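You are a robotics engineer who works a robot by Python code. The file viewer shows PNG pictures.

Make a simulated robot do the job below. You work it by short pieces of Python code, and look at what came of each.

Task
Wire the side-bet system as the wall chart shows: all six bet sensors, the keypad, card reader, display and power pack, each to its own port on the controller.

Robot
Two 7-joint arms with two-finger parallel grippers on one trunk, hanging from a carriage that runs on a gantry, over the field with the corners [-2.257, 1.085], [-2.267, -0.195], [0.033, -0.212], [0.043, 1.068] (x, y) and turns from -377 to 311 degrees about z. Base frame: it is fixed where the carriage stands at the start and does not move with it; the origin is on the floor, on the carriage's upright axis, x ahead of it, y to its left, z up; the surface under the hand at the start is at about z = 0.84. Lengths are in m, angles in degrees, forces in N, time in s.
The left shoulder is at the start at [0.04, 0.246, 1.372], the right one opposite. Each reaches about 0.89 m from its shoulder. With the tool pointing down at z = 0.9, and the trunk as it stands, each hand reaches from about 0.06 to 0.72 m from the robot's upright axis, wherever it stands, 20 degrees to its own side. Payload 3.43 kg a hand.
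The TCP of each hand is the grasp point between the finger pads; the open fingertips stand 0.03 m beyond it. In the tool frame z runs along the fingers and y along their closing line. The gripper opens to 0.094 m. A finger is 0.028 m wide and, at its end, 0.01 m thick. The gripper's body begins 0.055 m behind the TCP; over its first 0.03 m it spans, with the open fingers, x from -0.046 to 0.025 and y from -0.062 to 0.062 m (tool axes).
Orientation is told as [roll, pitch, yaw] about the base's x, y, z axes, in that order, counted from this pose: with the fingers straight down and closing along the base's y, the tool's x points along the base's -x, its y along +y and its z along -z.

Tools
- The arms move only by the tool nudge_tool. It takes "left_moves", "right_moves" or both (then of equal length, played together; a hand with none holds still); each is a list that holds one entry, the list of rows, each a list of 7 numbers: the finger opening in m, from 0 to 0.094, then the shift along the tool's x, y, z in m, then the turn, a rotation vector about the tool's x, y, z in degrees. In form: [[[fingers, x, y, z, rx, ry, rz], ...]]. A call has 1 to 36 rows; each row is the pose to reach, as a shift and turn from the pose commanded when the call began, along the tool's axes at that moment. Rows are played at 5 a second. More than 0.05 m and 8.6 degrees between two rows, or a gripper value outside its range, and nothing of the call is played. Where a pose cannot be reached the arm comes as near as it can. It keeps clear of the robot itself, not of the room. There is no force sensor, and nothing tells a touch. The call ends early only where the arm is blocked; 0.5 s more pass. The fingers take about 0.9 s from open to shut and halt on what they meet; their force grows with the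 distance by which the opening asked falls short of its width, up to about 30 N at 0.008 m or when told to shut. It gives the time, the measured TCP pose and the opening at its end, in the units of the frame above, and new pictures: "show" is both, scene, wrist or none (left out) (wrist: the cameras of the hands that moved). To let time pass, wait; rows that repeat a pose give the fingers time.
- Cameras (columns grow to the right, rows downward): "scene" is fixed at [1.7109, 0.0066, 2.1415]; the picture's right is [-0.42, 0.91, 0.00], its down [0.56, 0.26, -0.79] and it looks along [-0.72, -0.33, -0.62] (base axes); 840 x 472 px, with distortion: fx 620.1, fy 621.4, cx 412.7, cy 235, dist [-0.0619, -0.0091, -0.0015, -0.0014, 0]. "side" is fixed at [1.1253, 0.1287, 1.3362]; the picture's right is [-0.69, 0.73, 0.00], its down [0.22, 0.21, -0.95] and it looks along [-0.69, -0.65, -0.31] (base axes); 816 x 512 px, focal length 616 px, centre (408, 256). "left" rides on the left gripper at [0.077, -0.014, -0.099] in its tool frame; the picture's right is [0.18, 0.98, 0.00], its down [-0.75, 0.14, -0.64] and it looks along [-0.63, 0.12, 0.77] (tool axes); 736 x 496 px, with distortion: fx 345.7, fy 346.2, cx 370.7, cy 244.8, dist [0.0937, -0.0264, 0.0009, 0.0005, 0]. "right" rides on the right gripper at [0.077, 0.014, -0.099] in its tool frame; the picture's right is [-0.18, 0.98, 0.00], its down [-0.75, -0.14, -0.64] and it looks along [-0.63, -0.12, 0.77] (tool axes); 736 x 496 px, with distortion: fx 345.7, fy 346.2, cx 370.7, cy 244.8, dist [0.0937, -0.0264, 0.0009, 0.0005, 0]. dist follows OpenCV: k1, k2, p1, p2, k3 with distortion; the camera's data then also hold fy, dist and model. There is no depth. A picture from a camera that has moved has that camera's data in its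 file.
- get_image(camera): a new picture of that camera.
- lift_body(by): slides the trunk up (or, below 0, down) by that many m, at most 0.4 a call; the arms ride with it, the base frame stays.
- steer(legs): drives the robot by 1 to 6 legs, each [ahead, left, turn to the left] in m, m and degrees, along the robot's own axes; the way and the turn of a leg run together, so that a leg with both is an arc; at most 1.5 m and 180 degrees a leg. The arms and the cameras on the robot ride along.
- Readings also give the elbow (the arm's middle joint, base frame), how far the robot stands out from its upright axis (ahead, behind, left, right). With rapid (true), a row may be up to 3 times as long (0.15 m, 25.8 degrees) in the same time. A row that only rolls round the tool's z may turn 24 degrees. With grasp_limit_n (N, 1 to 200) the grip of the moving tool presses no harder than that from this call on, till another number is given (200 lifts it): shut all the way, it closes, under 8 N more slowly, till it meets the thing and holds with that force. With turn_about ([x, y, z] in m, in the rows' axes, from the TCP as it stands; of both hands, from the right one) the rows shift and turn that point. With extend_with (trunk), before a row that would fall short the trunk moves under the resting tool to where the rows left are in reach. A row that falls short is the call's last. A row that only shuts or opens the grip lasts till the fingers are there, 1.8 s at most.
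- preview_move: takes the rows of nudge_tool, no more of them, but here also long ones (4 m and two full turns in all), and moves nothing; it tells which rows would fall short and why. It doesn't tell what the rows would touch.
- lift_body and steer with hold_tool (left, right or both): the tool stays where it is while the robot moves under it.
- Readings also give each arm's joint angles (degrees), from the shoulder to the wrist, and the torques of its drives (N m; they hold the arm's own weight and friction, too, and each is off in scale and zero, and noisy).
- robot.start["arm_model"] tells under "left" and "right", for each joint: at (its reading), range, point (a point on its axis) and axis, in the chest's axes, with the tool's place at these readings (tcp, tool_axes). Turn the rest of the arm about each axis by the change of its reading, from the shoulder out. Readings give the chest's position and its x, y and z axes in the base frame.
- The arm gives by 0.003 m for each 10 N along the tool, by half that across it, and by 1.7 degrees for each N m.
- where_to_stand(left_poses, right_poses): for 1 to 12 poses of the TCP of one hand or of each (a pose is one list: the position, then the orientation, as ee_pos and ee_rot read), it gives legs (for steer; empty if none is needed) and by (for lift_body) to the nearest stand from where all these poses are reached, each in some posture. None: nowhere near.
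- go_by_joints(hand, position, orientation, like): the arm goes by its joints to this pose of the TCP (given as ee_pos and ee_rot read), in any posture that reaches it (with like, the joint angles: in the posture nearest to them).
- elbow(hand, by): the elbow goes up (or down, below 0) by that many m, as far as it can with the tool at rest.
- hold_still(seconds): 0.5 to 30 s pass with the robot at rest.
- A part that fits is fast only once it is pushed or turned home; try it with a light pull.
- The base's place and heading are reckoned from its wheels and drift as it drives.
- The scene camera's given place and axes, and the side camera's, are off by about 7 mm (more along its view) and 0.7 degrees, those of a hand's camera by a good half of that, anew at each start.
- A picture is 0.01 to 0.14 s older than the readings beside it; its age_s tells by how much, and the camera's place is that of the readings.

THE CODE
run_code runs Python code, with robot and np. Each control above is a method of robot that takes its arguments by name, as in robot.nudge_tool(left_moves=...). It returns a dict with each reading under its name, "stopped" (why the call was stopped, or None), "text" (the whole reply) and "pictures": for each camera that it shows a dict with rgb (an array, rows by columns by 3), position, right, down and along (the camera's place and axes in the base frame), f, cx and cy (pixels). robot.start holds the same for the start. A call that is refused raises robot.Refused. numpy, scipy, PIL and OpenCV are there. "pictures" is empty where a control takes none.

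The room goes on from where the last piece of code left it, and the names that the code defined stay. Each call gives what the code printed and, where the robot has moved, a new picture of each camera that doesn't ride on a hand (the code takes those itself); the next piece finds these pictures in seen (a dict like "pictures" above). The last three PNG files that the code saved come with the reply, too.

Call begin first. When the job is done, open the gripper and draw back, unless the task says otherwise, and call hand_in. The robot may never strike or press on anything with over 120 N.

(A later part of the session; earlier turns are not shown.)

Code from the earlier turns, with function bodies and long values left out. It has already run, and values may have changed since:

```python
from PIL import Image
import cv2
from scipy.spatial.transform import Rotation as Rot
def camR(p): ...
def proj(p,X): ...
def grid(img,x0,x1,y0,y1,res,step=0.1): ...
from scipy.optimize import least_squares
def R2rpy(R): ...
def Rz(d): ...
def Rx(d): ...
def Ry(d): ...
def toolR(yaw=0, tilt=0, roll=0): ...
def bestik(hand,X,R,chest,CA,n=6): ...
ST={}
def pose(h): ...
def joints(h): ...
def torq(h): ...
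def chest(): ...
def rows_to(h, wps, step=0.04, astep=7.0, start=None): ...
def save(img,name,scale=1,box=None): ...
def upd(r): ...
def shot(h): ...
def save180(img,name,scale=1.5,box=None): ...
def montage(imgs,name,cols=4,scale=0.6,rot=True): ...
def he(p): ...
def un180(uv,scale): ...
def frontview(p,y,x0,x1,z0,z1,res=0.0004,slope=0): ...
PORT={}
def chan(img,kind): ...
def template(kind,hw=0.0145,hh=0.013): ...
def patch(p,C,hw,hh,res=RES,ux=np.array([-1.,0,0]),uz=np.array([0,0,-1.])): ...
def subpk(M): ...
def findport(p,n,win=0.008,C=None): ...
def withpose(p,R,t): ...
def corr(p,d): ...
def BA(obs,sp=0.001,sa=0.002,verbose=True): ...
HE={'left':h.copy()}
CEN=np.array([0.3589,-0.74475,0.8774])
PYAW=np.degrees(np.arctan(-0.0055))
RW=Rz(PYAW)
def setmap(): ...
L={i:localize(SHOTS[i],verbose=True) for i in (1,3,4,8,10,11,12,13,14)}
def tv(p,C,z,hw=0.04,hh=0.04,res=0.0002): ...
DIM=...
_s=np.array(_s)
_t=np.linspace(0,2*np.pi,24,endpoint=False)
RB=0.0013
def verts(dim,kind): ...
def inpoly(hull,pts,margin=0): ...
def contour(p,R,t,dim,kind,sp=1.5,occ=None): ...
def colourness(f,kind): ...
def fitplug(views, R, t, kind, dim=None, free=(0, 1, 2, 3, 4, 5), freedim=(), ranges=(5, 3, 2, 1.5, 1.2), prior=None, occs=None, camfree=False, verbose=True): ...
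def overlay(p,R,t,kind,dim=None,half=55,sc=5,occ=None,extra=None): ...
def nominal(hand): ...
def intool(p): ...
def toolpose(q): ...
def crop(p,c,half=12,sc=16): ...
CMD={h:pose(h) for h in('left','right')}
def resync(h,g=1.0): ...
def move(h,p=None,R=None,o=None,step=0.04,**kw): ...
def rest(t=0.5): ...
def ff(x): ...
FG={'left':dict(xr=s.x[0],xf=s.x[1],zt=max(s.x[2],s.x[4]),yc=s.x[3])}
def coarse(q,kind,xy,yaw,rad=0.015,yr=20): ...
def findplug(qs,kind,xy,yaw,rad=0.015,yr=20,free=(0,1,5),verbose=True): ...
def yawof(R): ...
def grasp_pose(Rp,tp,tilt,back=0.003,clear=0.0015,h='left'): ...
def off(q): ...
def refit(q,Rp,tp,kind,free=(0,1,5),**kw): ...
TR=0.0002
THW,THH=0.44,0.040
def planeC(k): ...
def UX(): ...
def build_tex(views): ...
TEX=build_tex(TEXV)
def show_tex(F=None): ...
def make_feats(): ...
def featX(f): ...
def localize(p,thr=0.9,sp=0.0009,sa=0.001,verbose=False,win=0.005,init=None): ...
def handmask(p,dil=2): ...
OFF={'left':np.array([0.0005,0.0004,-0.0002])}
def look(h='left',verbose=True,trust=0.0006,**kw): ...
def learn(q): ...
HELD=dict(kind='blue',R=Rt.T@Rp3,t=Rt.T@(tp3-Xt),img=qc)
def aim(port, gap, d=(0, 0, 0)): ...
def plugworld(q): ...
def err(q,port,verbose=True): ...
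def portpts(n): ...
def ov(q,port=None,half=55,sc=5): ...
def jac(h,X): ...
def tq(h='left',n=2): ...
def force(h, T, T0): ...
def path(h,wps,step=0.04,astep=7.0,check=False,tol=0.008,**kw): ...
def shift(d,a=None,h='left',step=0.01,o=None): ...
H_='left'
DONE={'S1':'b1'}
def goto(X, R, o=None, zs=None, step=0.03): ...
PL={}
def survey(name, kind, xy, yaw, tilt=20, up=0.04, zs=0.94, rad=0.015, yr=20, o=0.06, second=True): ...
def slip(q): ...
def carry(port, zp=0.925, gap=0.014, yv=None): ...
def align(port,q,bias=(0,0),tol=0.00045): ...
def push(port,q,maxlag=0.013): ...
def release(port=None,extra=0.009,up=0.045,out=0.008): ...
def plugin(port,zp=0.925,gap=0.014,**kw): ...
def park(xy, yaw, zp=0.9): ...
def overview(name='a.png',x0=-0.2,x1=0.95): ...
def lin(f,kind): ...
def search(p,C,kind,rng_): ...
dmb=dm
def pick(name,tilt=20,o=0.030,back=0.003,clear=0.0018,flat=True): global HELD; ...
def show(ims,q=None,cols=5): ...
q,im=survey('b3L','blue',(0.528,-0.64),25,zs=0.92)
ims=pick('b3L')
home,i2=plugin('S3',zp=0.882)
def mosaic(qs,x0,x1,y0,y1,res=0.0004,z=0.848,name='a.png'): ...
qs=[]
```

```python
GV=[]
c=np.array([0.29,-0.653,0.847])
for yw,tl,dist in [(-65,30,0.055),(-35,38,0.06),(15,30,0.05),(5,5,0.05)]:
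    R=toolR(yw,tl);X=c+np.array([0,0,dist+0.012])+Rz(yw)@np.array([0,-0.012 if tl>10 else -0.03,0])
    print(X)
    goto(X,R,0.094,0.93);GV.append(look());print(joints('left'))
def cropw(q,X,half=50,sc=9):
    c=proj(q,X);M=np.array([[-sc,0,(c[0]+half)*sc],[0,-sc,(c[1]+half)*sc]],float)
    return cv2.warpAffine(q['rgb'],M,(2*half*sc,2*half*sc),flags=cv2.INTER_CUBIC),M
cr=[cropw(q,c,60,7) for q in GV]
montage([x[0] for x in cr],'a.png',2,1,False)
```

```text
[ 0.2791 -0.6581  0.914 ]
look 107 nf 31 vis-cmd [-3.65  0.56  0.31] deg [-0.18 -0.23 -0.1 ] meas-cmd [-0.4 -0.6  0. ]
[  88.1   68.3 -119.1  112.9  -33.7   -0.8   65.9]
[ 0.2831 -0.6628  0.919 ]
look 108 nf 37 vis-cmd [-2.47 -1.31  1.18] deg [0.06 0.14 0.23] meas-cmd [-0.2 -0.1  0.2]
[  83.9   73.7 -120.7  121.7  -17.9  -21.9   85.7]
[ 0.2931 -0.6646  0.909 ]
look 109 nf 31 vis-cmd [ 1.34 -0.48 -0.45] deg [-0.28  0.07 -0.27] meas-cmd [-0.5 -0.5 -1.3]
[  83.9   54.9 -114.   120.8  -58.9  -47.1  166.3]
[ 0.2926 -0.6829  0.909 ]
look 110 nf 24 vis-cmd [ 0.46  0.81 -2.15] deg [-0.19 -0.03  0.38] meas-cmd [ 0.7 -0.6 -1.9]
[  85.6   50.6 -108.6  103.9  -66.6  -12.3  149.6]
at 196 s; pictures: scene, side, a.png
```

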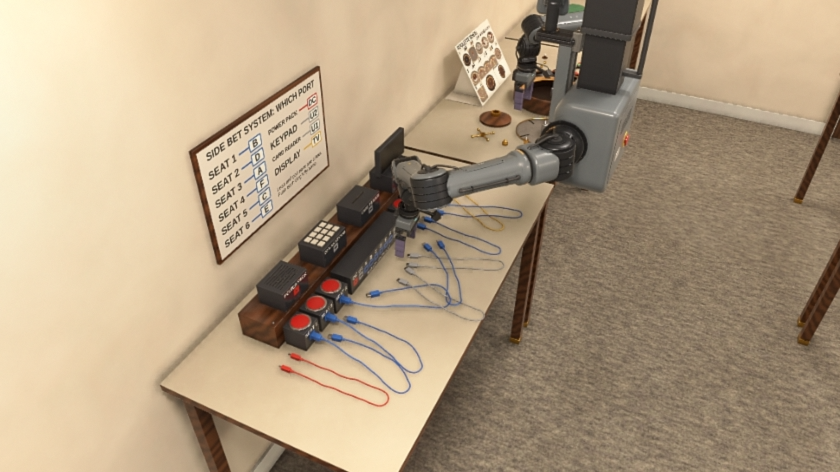

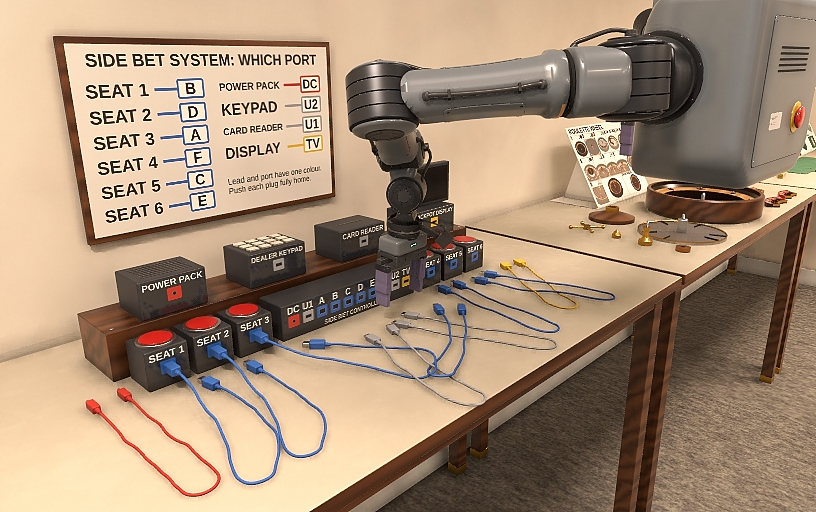

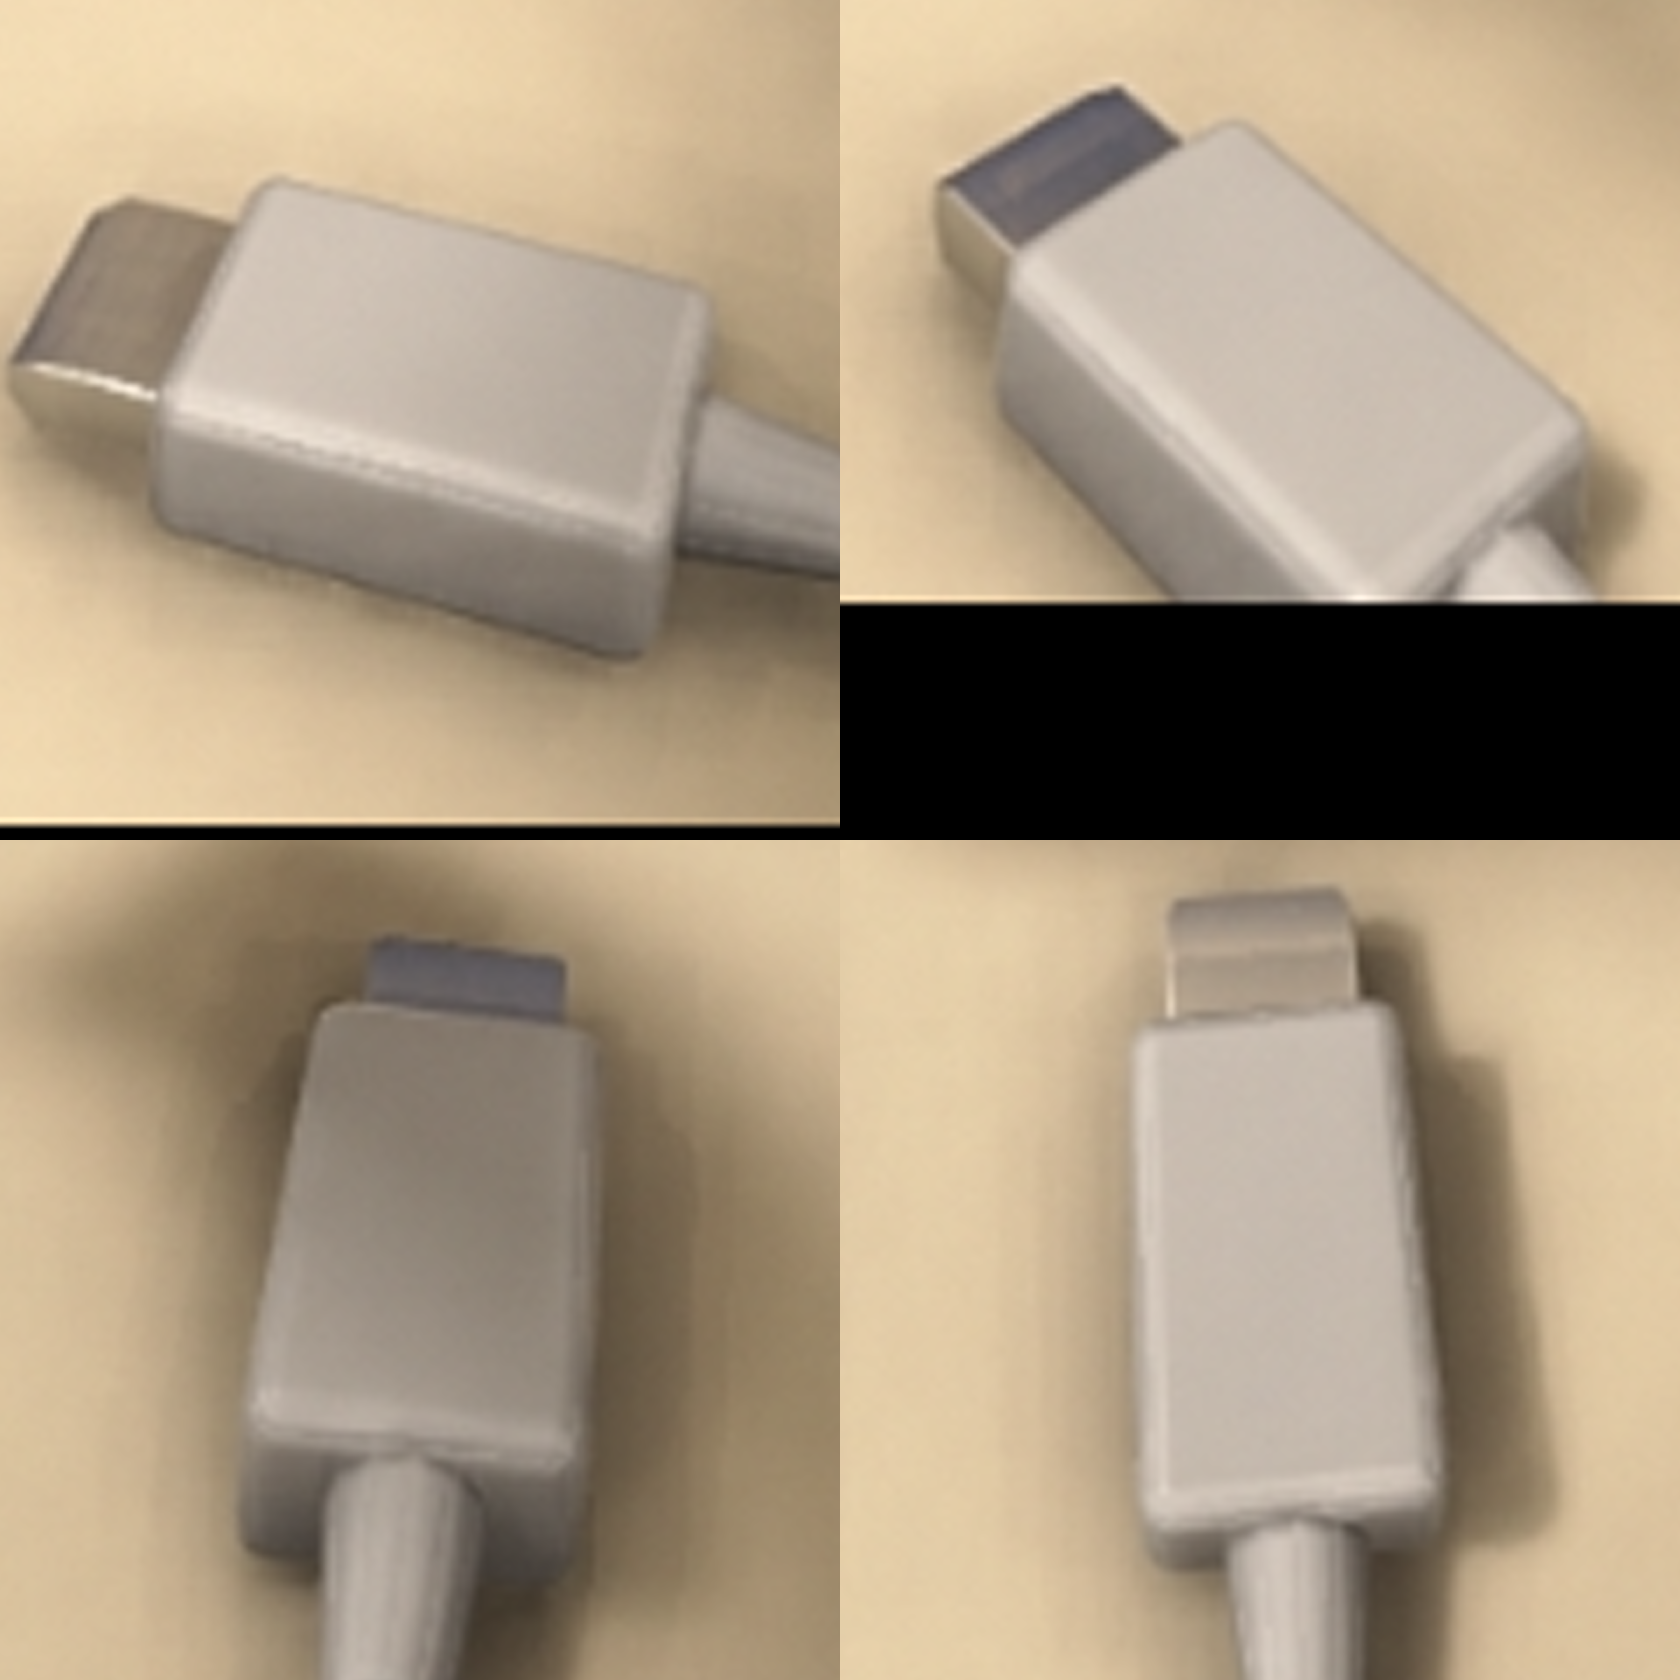

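```python
def verts(dim,kind):
    W,H,Lb,w,h,Lt,r1,r2,Ls=dim
    body=_s[:,:3]*(np.array([W,Lb,H])/2-RB)+_s[:,3:]*RB+[0,Lb/2,0]
    ring=lambda r,y:np.c_[r*np.cos(_t),np.full(24,y),r*np.sin(_t)]
    rect=lambda w,h,y:np.array([[a*w/2,y,b*h/2] for a in(-1,1) for b in(-1,1)])
    if kind=='red': tip=np.r_[ring(w/2,0),ring(w/2,-Lt+0.001),ring(w/2-0.0007,-Lt)]
    elif kind=='blue': tip=np.r_[rect(w,h,0),rect(w,h,-Lt)]
    else: tip=np.r_[rect(w,h,0),rect(w,h,-Lt+0.002),rect(w-0.0016,h-0.002,-Lt)]
    return [body,tip,np.r_[ring(r1,Lb),ring(r2,Lb+Ls)]]
def lin(f,kind):
    r,g,b=f[...,0],f[...,1],f[...,2]
    if kind=='grey': return (b-r*0.75)/(r+60)*220
    return {'blue':b-r,'red':r-g*1.15,'yellow':(r+g)/2-b*1.3}[kind]
DIM['grey']=np.array([15.8,9.5,27.3,11.8,4.4,10,3.6,2.3,11.5])/1000
R_,t_,info=findplug(GV[::-1],'grey',(0.29,-0.653),19,free=(0,1,2,5))
R_,t_,dm,info=fitplug(GV,R_,t_,'grey',free=(0,1,2,5),freedim=range(8),ranges=(3,2,1.5,1.2),camfree=True,occs=[handmask(v) for v in GV])
print(info['sd']*1000)
montage([overlay(v,R_,t_,'grey',dm,sc=7,half=60) for v in info['views']],'a.png',2,1)
for v in GV: fitplug([v],R_,t_,'grey',dim=dm,free=(0,1,2,5),ranges=(2.5,1.5,1.2),occs=[handmask(v)])
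```

```text
grey t [ 293.5086 -665.1999  847.7094] pitch,roll,yaw [ 0.    0.   20.71] inl 0.64 n 804 
grey t [ 293.7255 -665.4505  847.9661] pitch,roll,yaw [ 0.    0.   20.65] inl 0.77 n 785 ('dim', array([16.6481,  8.4181, 27.4956, 12.2153,  3.7966,  9.1034,  3.8481,  2.457 , 11.5   ]))
[0.2816 0.4409 0.8097 0.763  0.0897 0.0618 0.1447 0.0935 0.1113 0.0652 0.0569 0.0547]
grey t [ 293.7954 -665.449   847.71  ] pitch,roll,yaw [ 0.    0.   20.77] inl 0.74 n 221 
grey t [ 293.6983 -665.5353  847.5854] pitch,roll,yaw [ 0.    0.   20.69] inl 0.78 n 152 
grey t [ 293.2873 -663.8816  849.1313] pitch,roll,yaw [ 0.    0.   20.59] inl 0.71 n 197 
grey t [ 293.4277 -665.0559  848.6595] pitch,roll,yaw [ 0.    0.   20.65] inl 0.86 n 213
at 196 s; pictures: a.png
```

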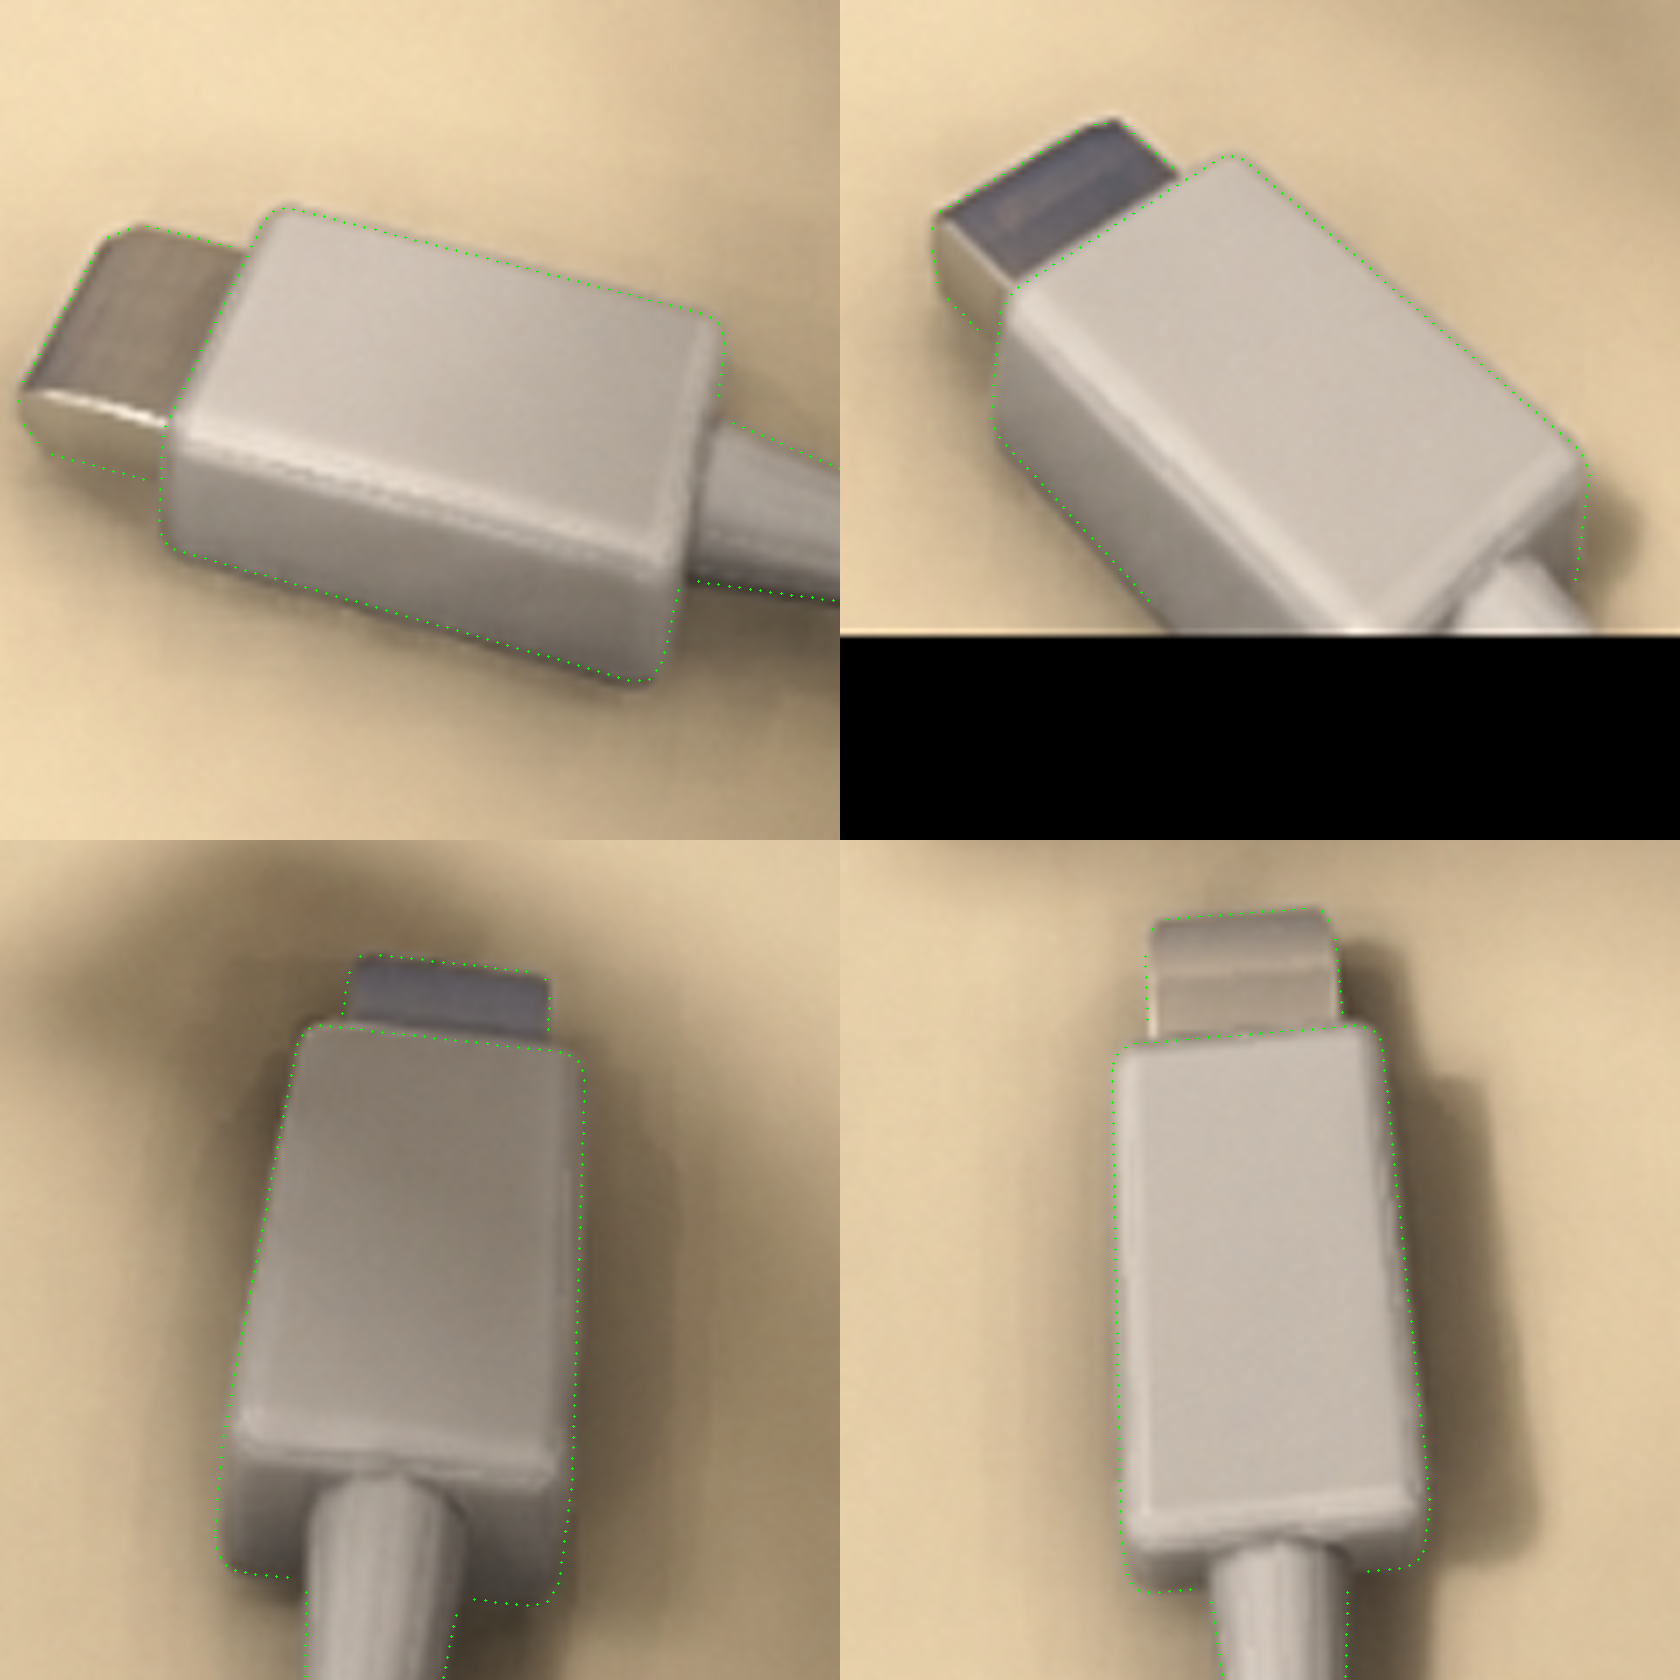

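```python
ZC={'blue':0.8493,'grey':0.8472}
t_[2]=ZC['grey']
R_,t_,dm,info=fitplug(GV,R_,t_,'grey',dim=dm,free=(0,1,5),freedim=range(8),ranges=(2,1.5,1.2),camfree=True,occs=[handmask(v) for v in GV])
DIM['grey']=dm.copy()
def findplug(qs,kind,xy,yaw,rad=0.015,yr=20,free=(0,1,5),verbose=True):
    s_,yw,t=coarse(qs[0],kind,xy,yaw,rad,yr);t[2]=ZC.get(kind,t[2])
    R,t,_,info=fitplug(qs,Rz(yw),t,kind,free=free,ranges=(4,2.5,1.5,1.2),occs=[handmask(q) if q['hand'] in FG else None for q in qs],verbose=verbose,camfree=len(qs)>1)
    return R,t,info
def remap(ps):
    # shift the map so that it fits the readings after the base has moved
    global CEN,PYAW,RW
    for it in range(2):
        D=[]
        for p in ps:
            q0=corr(p,HE[p['hand']]);q=localize(p,init=q0,sp=0.01,sa=0.01 if it==0 else 0.003,win=0.009 if it==0 else 0.005)
            if q['nf']>=8: D.append((toolpose(q0),toolpose(q),q['nf']))
        dy=np.mean([np.degrees(Rot.from_matrix(a[1]@b[1].T).as_rotvec())[2] for a,b,n in D])
        dR=Rz(dy);c=np.mean([a[0]-dR@(b[0]-CEN) for a,b,n in D],0)
        print('remap',[n for a,b,n in D],'dyaw %.2f'%dy,'dCEN',(c-CEN)*1000)
        CEN=np.r_[c[:2],CEN[2]];PYAW+=dy;RW=Rz(PYAW);setmap()
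def reset_cmd(X,R,h='left'):
    r=upd(robot.go_by_joints(hand=h,position=list(X),orientation=list(R2rpy(R)),like=list(joints(h))));CMD[h]=(np.array(X,float),R);rest()
goto([0.42,-0.62,1.0],toolR(0,25),0.094,1.0)
r=upd(robot.steer(legs=[[0.008,-0.28,0]]));print(r['robot x, y, heading'],pose('left')[0],pose('right')[0]);resync('left');resync('right')
reset_cmd([0.18,-0.63,0.98],toolR(0,25));OFF['left']=np.zeros(3);print(joints('left'))
ps=[shot('left')]
for X,o in [([0.25,-0.66,0.94],(0,25,0)),([0.16,-0.66,0.94],(0,25,0))]:
    goto(X,toolR(*o));ps.append(shot('left'))
remap(ps)
montage([p['rgb'] for p in ps],'a.png',3,0.8)
```

```text
grey t [ 293.5801 -665.7997  847.2   ] pitch,roll,yaw [ 0.    0.   20.65] inl 0.76 n 783 ('dim', array([16.7306,  8.4552, 27.6288, 12.2811,  3.8108,  9.1506,  3.8669,  2.4775, 11.5   ]))
[-0.2549, -0.2029, -92.4] [ 0.1338 -0.6163  1.0011] [-0.6823 -0.5251  1.1381]
[  94.1   92.8 -110.1  122.4  -53.8  -20.8  115.4]
remap [55, 43, 39] dyaw 0.02 dCEN [-0.5653  0.1314 -0.0932]
remap [55, 43, 39] dyaw -0.00 dCEN [ 0.0016 -0.0173 -0.079 ]
at 206 s; pictures: scene, side, a.png
```

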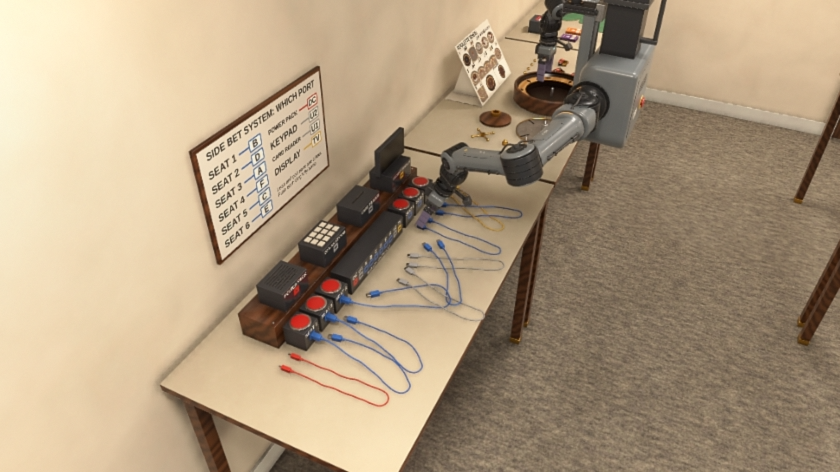

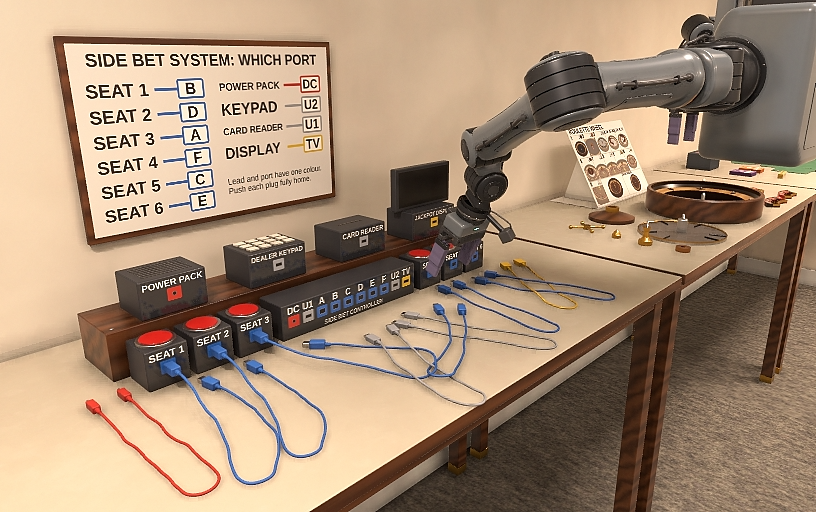

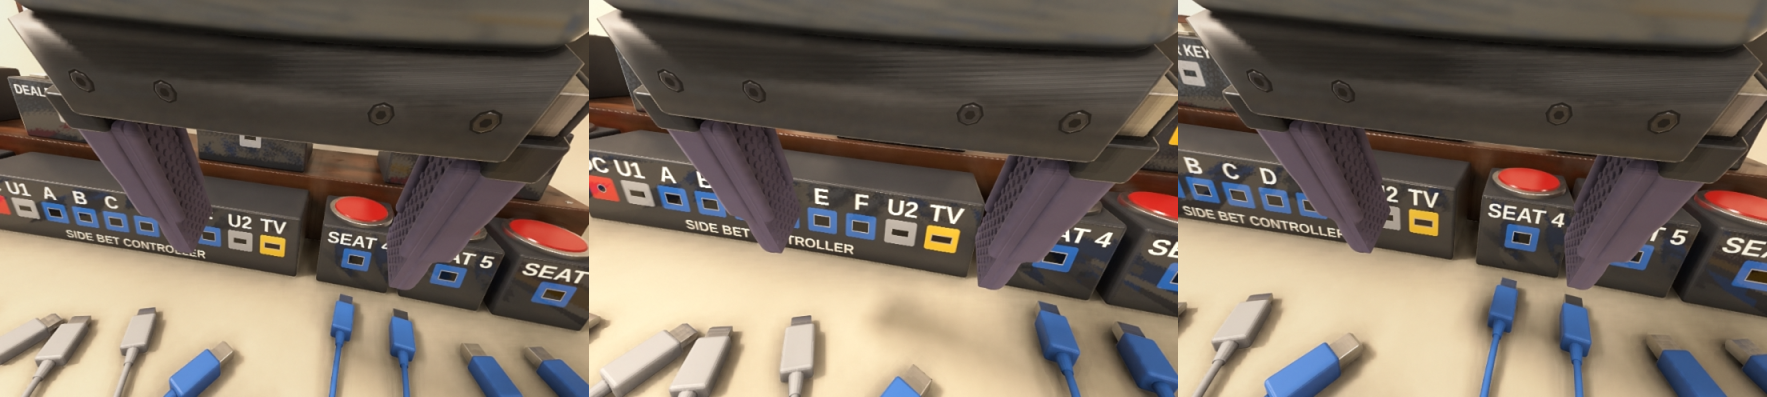

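```python
def locports(p,thr=0.925,skip=()):
    q0=corr(p,HE[p['hand']]);q=q0;ob=[]
    for it in range(2):
        ob=[(n,findport(q,n,0.006 if it==0 else 0.002)) for n in PORT if n not in DONE];ob=[(n,r[0]) for n,r in ob if r and r[1]>thr]
        use=[o for o in ob if o[0] not in skip]
        if not use: break
        X=np.array([PORT[n] for n,_ in use]);U=np.array([u for _,u in use])
        s=least_squares(lambda d:np.r_[((proj(corr(q0,d),X)-U)/0.12).ravel(),d[:3]/0.0009,d[3:]/0.001],np.zeros(6),x_scale=0.001,loss='soft_l1',f_scale=2.5)
        q=corr(q0,s.x)
    q=dict(q);q['ports']=[n for n,_ in ob];q['ob']=ob
    print(p['id'],[(n,np.round(proj(q,PORT[n])-u,2).tolist()) for n,u in ob])
    return q
NV=[]
for X,o in [([0.08,-0.665,0.93],(0,25,0)),([0.0,-0.665,0.93],(0,25,0)),([-0.04,-0.66,0.93],(-12,25,0)),([0.02,-0.70,1.0],(0,30,0)),([0.08,-0.66,0.99],(-15,30,0)),([0.16,-0.68,1.0],(0,30,0)),([0.25,-0.70,1.0],(0,30,0)),([0.36,-0.64,1.0],(0,30,0))]:
    goto(X,toolR(*o));NV.append(locports(shot('left')))
NV+=[locports(p) for p in ps]
montage([p['rgb'] for p in NV[:8]],'a.png',4,0.6)
```

```text
114 [('E', [-0.02, -0.05]), ('F', [-0.02, -0.04]), ('U2', [0.08, 0.05]), ('S4', [-0.04, 0.03]), ('S5', [-0.01, 0.0])]
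115 [('U2', [-0.04, -0.0]), ('TV', [0.04, -0.01]), ('S5', [-0.0, 0.02]), ('S6', [-0.01, -0.0])]
116 [('S4', [-0.0, -0.09]), ('S6', [-0.01, 0.11])]
117 [('TV', [0.02, 0.0]), ('S4', [-0.01, -0.03]), ('S5', [-0.01, -0.01]), ('S6', [-0.03, 0.01]), ('CR', [-0.03, -0.02]), ('DP', [0.08, 0.06])]
118 [('U2', [0.02, 0.03]), ('TV', [-0.02, -0.01]), ('S4', [-0.05, -0.03]), ('S5', [-0.02, -0.0]), ('CR', [-0.0, -0.0]), ('DP', [0.07, 0.03])]
119 [('C', [-0.04, -0.05]), ('D', [-0.03, -0.03]), ('E', [0.02, -0.0]), ('F', [0.01, -0.0]), ('U2', [0.08, 0.03]), ('TV', [0.02, 0.01]), ('S4', [-0.09, -0.03]), ('S5', [0.01, 0.03]), ('CR', [0.03, 0.05])]
120 [('A', [-0.06, -0.02]), ('B', [-0.06, -0.05]), ('C', [-0.01, 0.01]), ('D', [0.0, 0.0]), ('E', [0.04, 0.04]), ('F', [-0.01, 0.0]), ('U2', [0.01, 0.01]), ('TV', [-0.03, -0.06]), ('KP', [0.1, 0.04]), ('CR', [0.05, 0.03])]
121 [('DC', [-0.06, -0.05]), ('U1', [0.02, 0.03]), ('A', [-0.05, -0.0]), ('B', [-0.04, -0.02]), ('C', [0.02, 0.01]), ('D', [-0.01, -0.01]), ('E', [0.07, 0.02]), ('F', [0.02, 0.01]), ('U2', [0.02, 0.0]), ('TV', [-0.07, -0.03]), ('PP', [0.01, -0.03]), ('KP', [0.08, 0.07])]
111 [('U1', [-0.02, -0.05]), ('A', [-0.0, -0.02]), ('B', [0.03, -0.01]), ('C', [0.0, 0.01]), ('D', [-0.07, 0.03]), ('U2', [0.05, 0.01]), ('TV', [0.07, 0.03]), ('S4', [-0.06, -0.01]), ('S5', [0.03, 0.01]), ('S6', [-0.03, -0.0])]
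112 [('U1', [0.02, -0.02]), ('A', [-0.04, -0.04]), ('E', [0.07, 0.04]), ('F', [-0.01, 0.01]), ('U2', [0.0, 0.02]), ('TV', [-0.04, 0.01])]
113 [('B', [0.01, -0.01]), ('C', [-0.05, 0.0]), ('D', [0.03, -0.01]), ('TV', [0.03, 0.01]), ('S4', [-0.01, -0.0])]
at 220 s; pictures: scene, side, a.png
```

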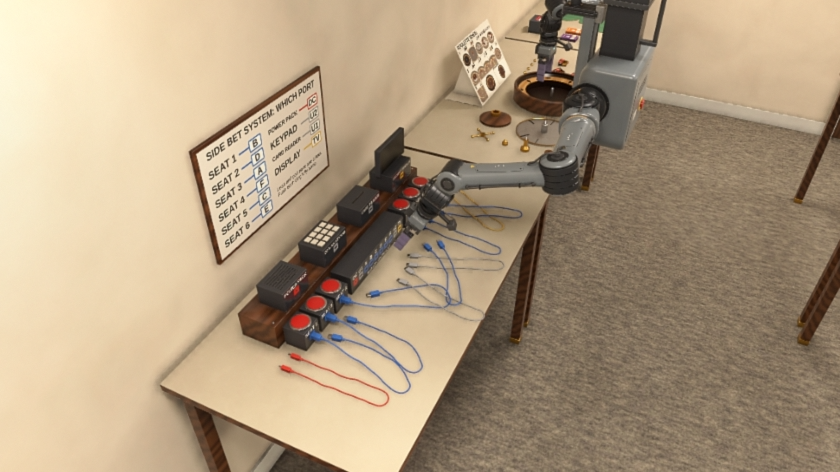

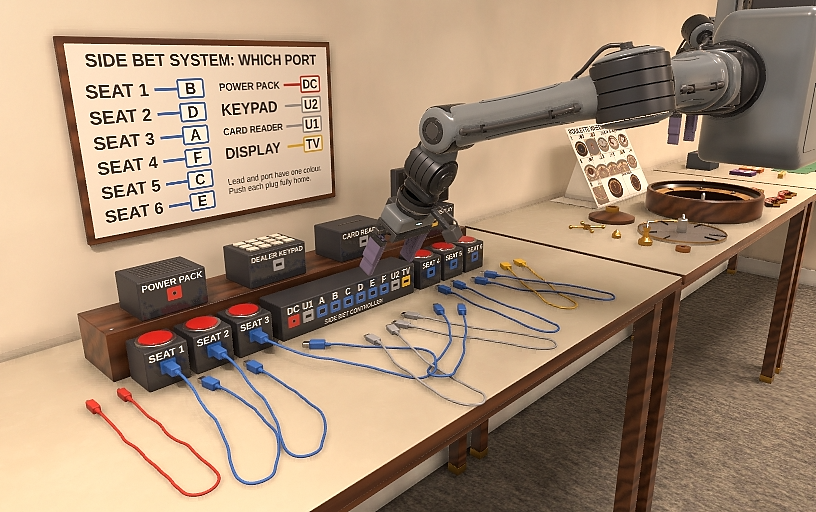

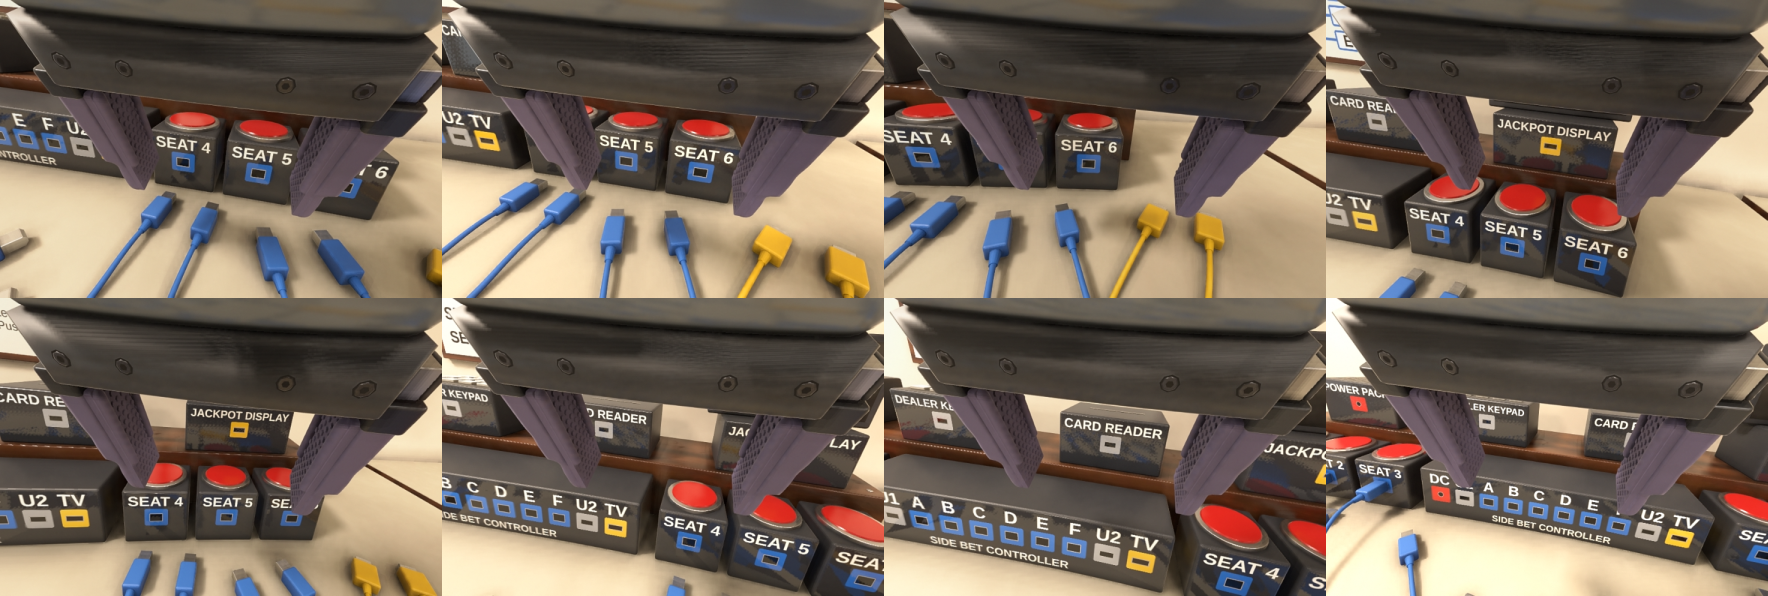

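```python
T2=build_tex(NV)
for k,s0 in((0,-0.185),(1,-0.22)):
    c=int((THW-s0)/TR);TEX[k][0][:,c:]=T2[k][0][:,c:];TEX[k][1][:,c:]=T2[k][1][:,c:]
FEAT=make_feats();print(len(FEAT))
qs=[]
for X,o in [([0.12,-0.55,0.99],(0,-5,0)),([0.0,-0.56,0.99],(-10,-3,0))]:
    goto(X,toolR(*o),0.094,0.99);qs.append(look());print(joints('left'))
q,im=survey('b6R','blue',(-0.012,-0.677),15,zs=0.95);print(joints('left'))
mosaic(qs+[q],-0.2,0.36,-0.76,-0.42,name='c.png')
show([im],q)
```

```text
167
look 122 nf 0 vis-cmd [ 0.02 -0.16 -0.13] deg [ 0.08  0.1  -0.01] meas-cmd [-0.2 -1.  -0.6]
[  99.8   78.1 -110.2  124.3  -83.4   -0.4  138.2]
look 123 nf 0 vis-cmd [-0.31 -0.08  0.1 ] deg [-0.15  0.23 -0.07] meas-cmd [ 0.7  0.4 -1.4]
[ 106.4   57.4 -117.6  130.7  -75.     0.5  153.4]
look 124 nf 21 vis-cmd [ 0.53 -0.65 -0.08] deg [ 0.12 -0.05 -0.  ] meas-cmd [ 0.8 -0.9 -0.2]
blue t [ -10.7769 -694.9348  849.3   ] pitch,roll,yaw [ 0.    0.   18.33] inl 0.95 n 154 
blue t [ -10.9805 -694.2956  849.9611] pitch,roll,yaw [ 0.4  -0.13 18.36] inl 0.94 n 154 
[ 78.5  51.7 -99.4 115.5 -72.4 -33.8 168.5]
at 228 s; pictures: scene, side, c.png, b.png, a.png
```

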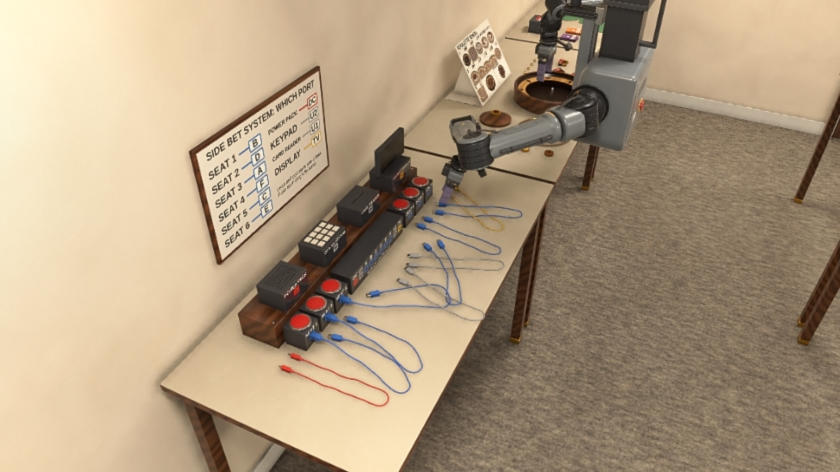

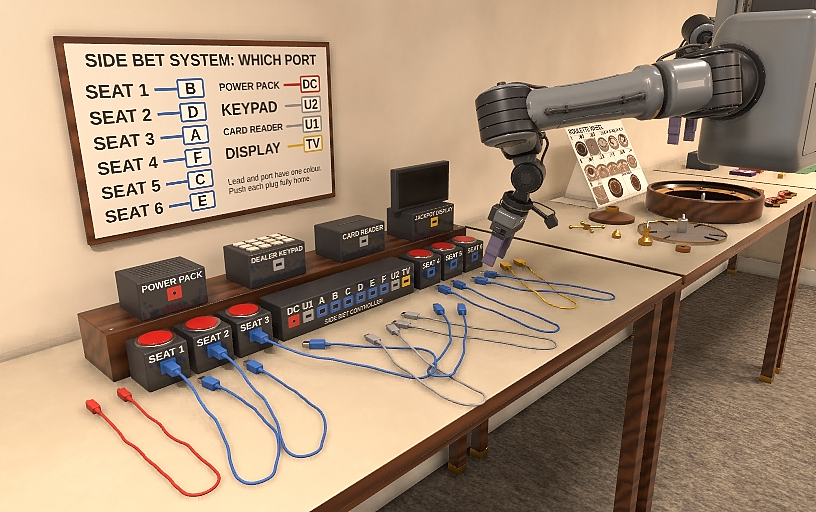

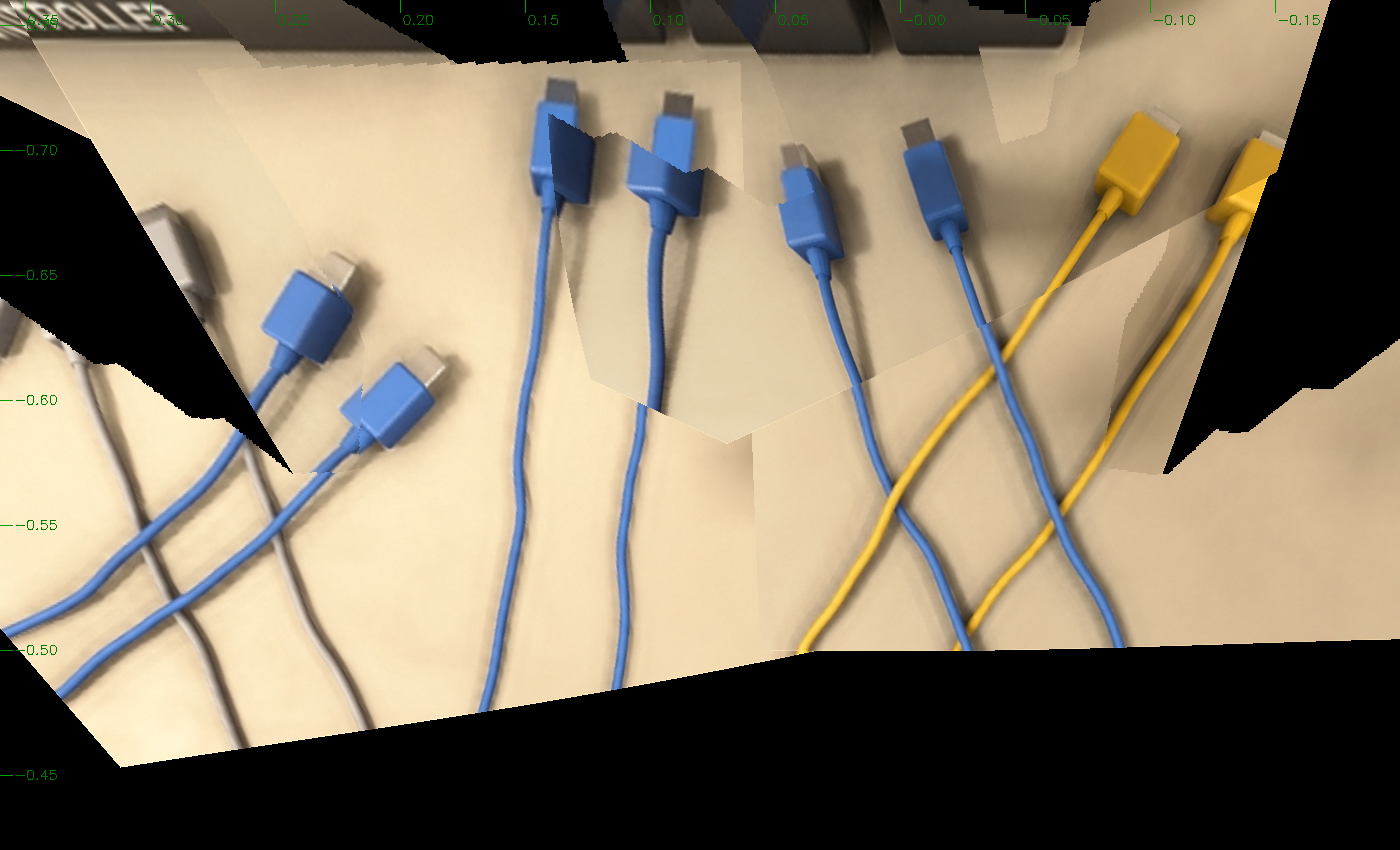

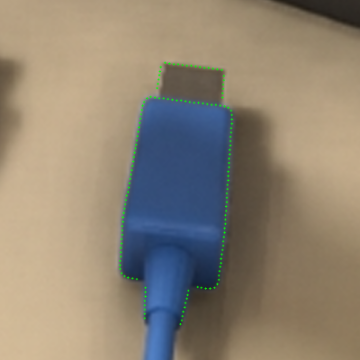

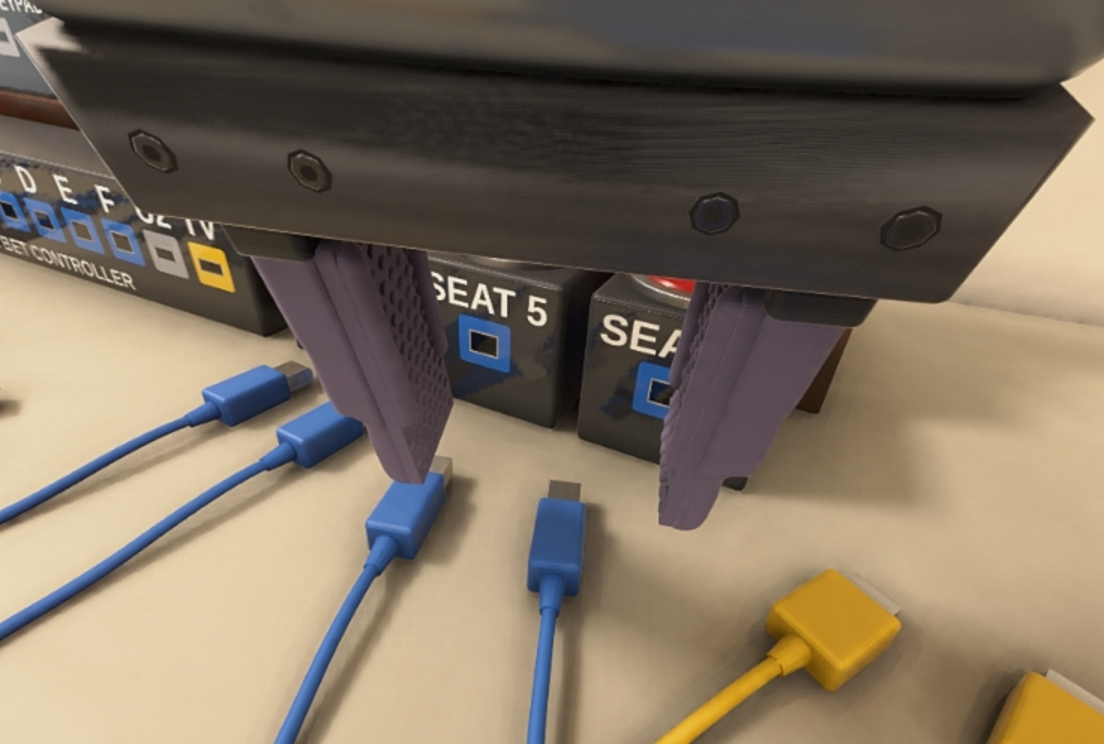

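```python
qs=[]
for X,o in [([0.14,-0.45,0.96],(-35,-8,0)),([0.30,-0.43,0.96],(0,-5,0)),([0.45,-0.44,0.93],(0,-5,0))]:
    R=toolR(*o)
    t=path('left',[(CMD['left'][0]*[1,1,0]+[0,0,0.96],None,None),(X,R,None)],check=True)
    if 'every row' not in t: continue
    goto(X,R,0.094,0.96);qs.append(look());print(joints('left'))
mosaic(qs,-0.12,0.6,-0.66,-0.3,name='c.png')
save180(qs[-1],'a.png',3,box=(130,0,600,300))
```

```text
left hand would fall short: row 11 (row 11: joint 3, 5 at its end (1 is at the shoulder); short by 0.014 m and 3.0 degrees; another posture of the arm reaches the last pose; with extend_with the robot looks for a place from which the rows are in reach)
every row is in reach
look 125 nf 0 vis-cmd [ 0.02 -0.94  0.1 ] deg [ 0.07  0.06 -0.14] meas-cmd [-1.5 -3.1 -0.1]
[ 65.4 109.6 -87.5 117.9 -72.9  -1.3 100.6]
every row is in reach
look 126 nf 0 vis-cmd [ 0.25 -0.32  0.08] deg [ 0.13  0.04 -0.08] meas-cmd [ 0.3  0.5 -0.1]
[ 58.4 102.2 -87.6  83.4 -67.2   8.3  75.3]
at 235 s; pictures: scene, side, c.png, a.png
```

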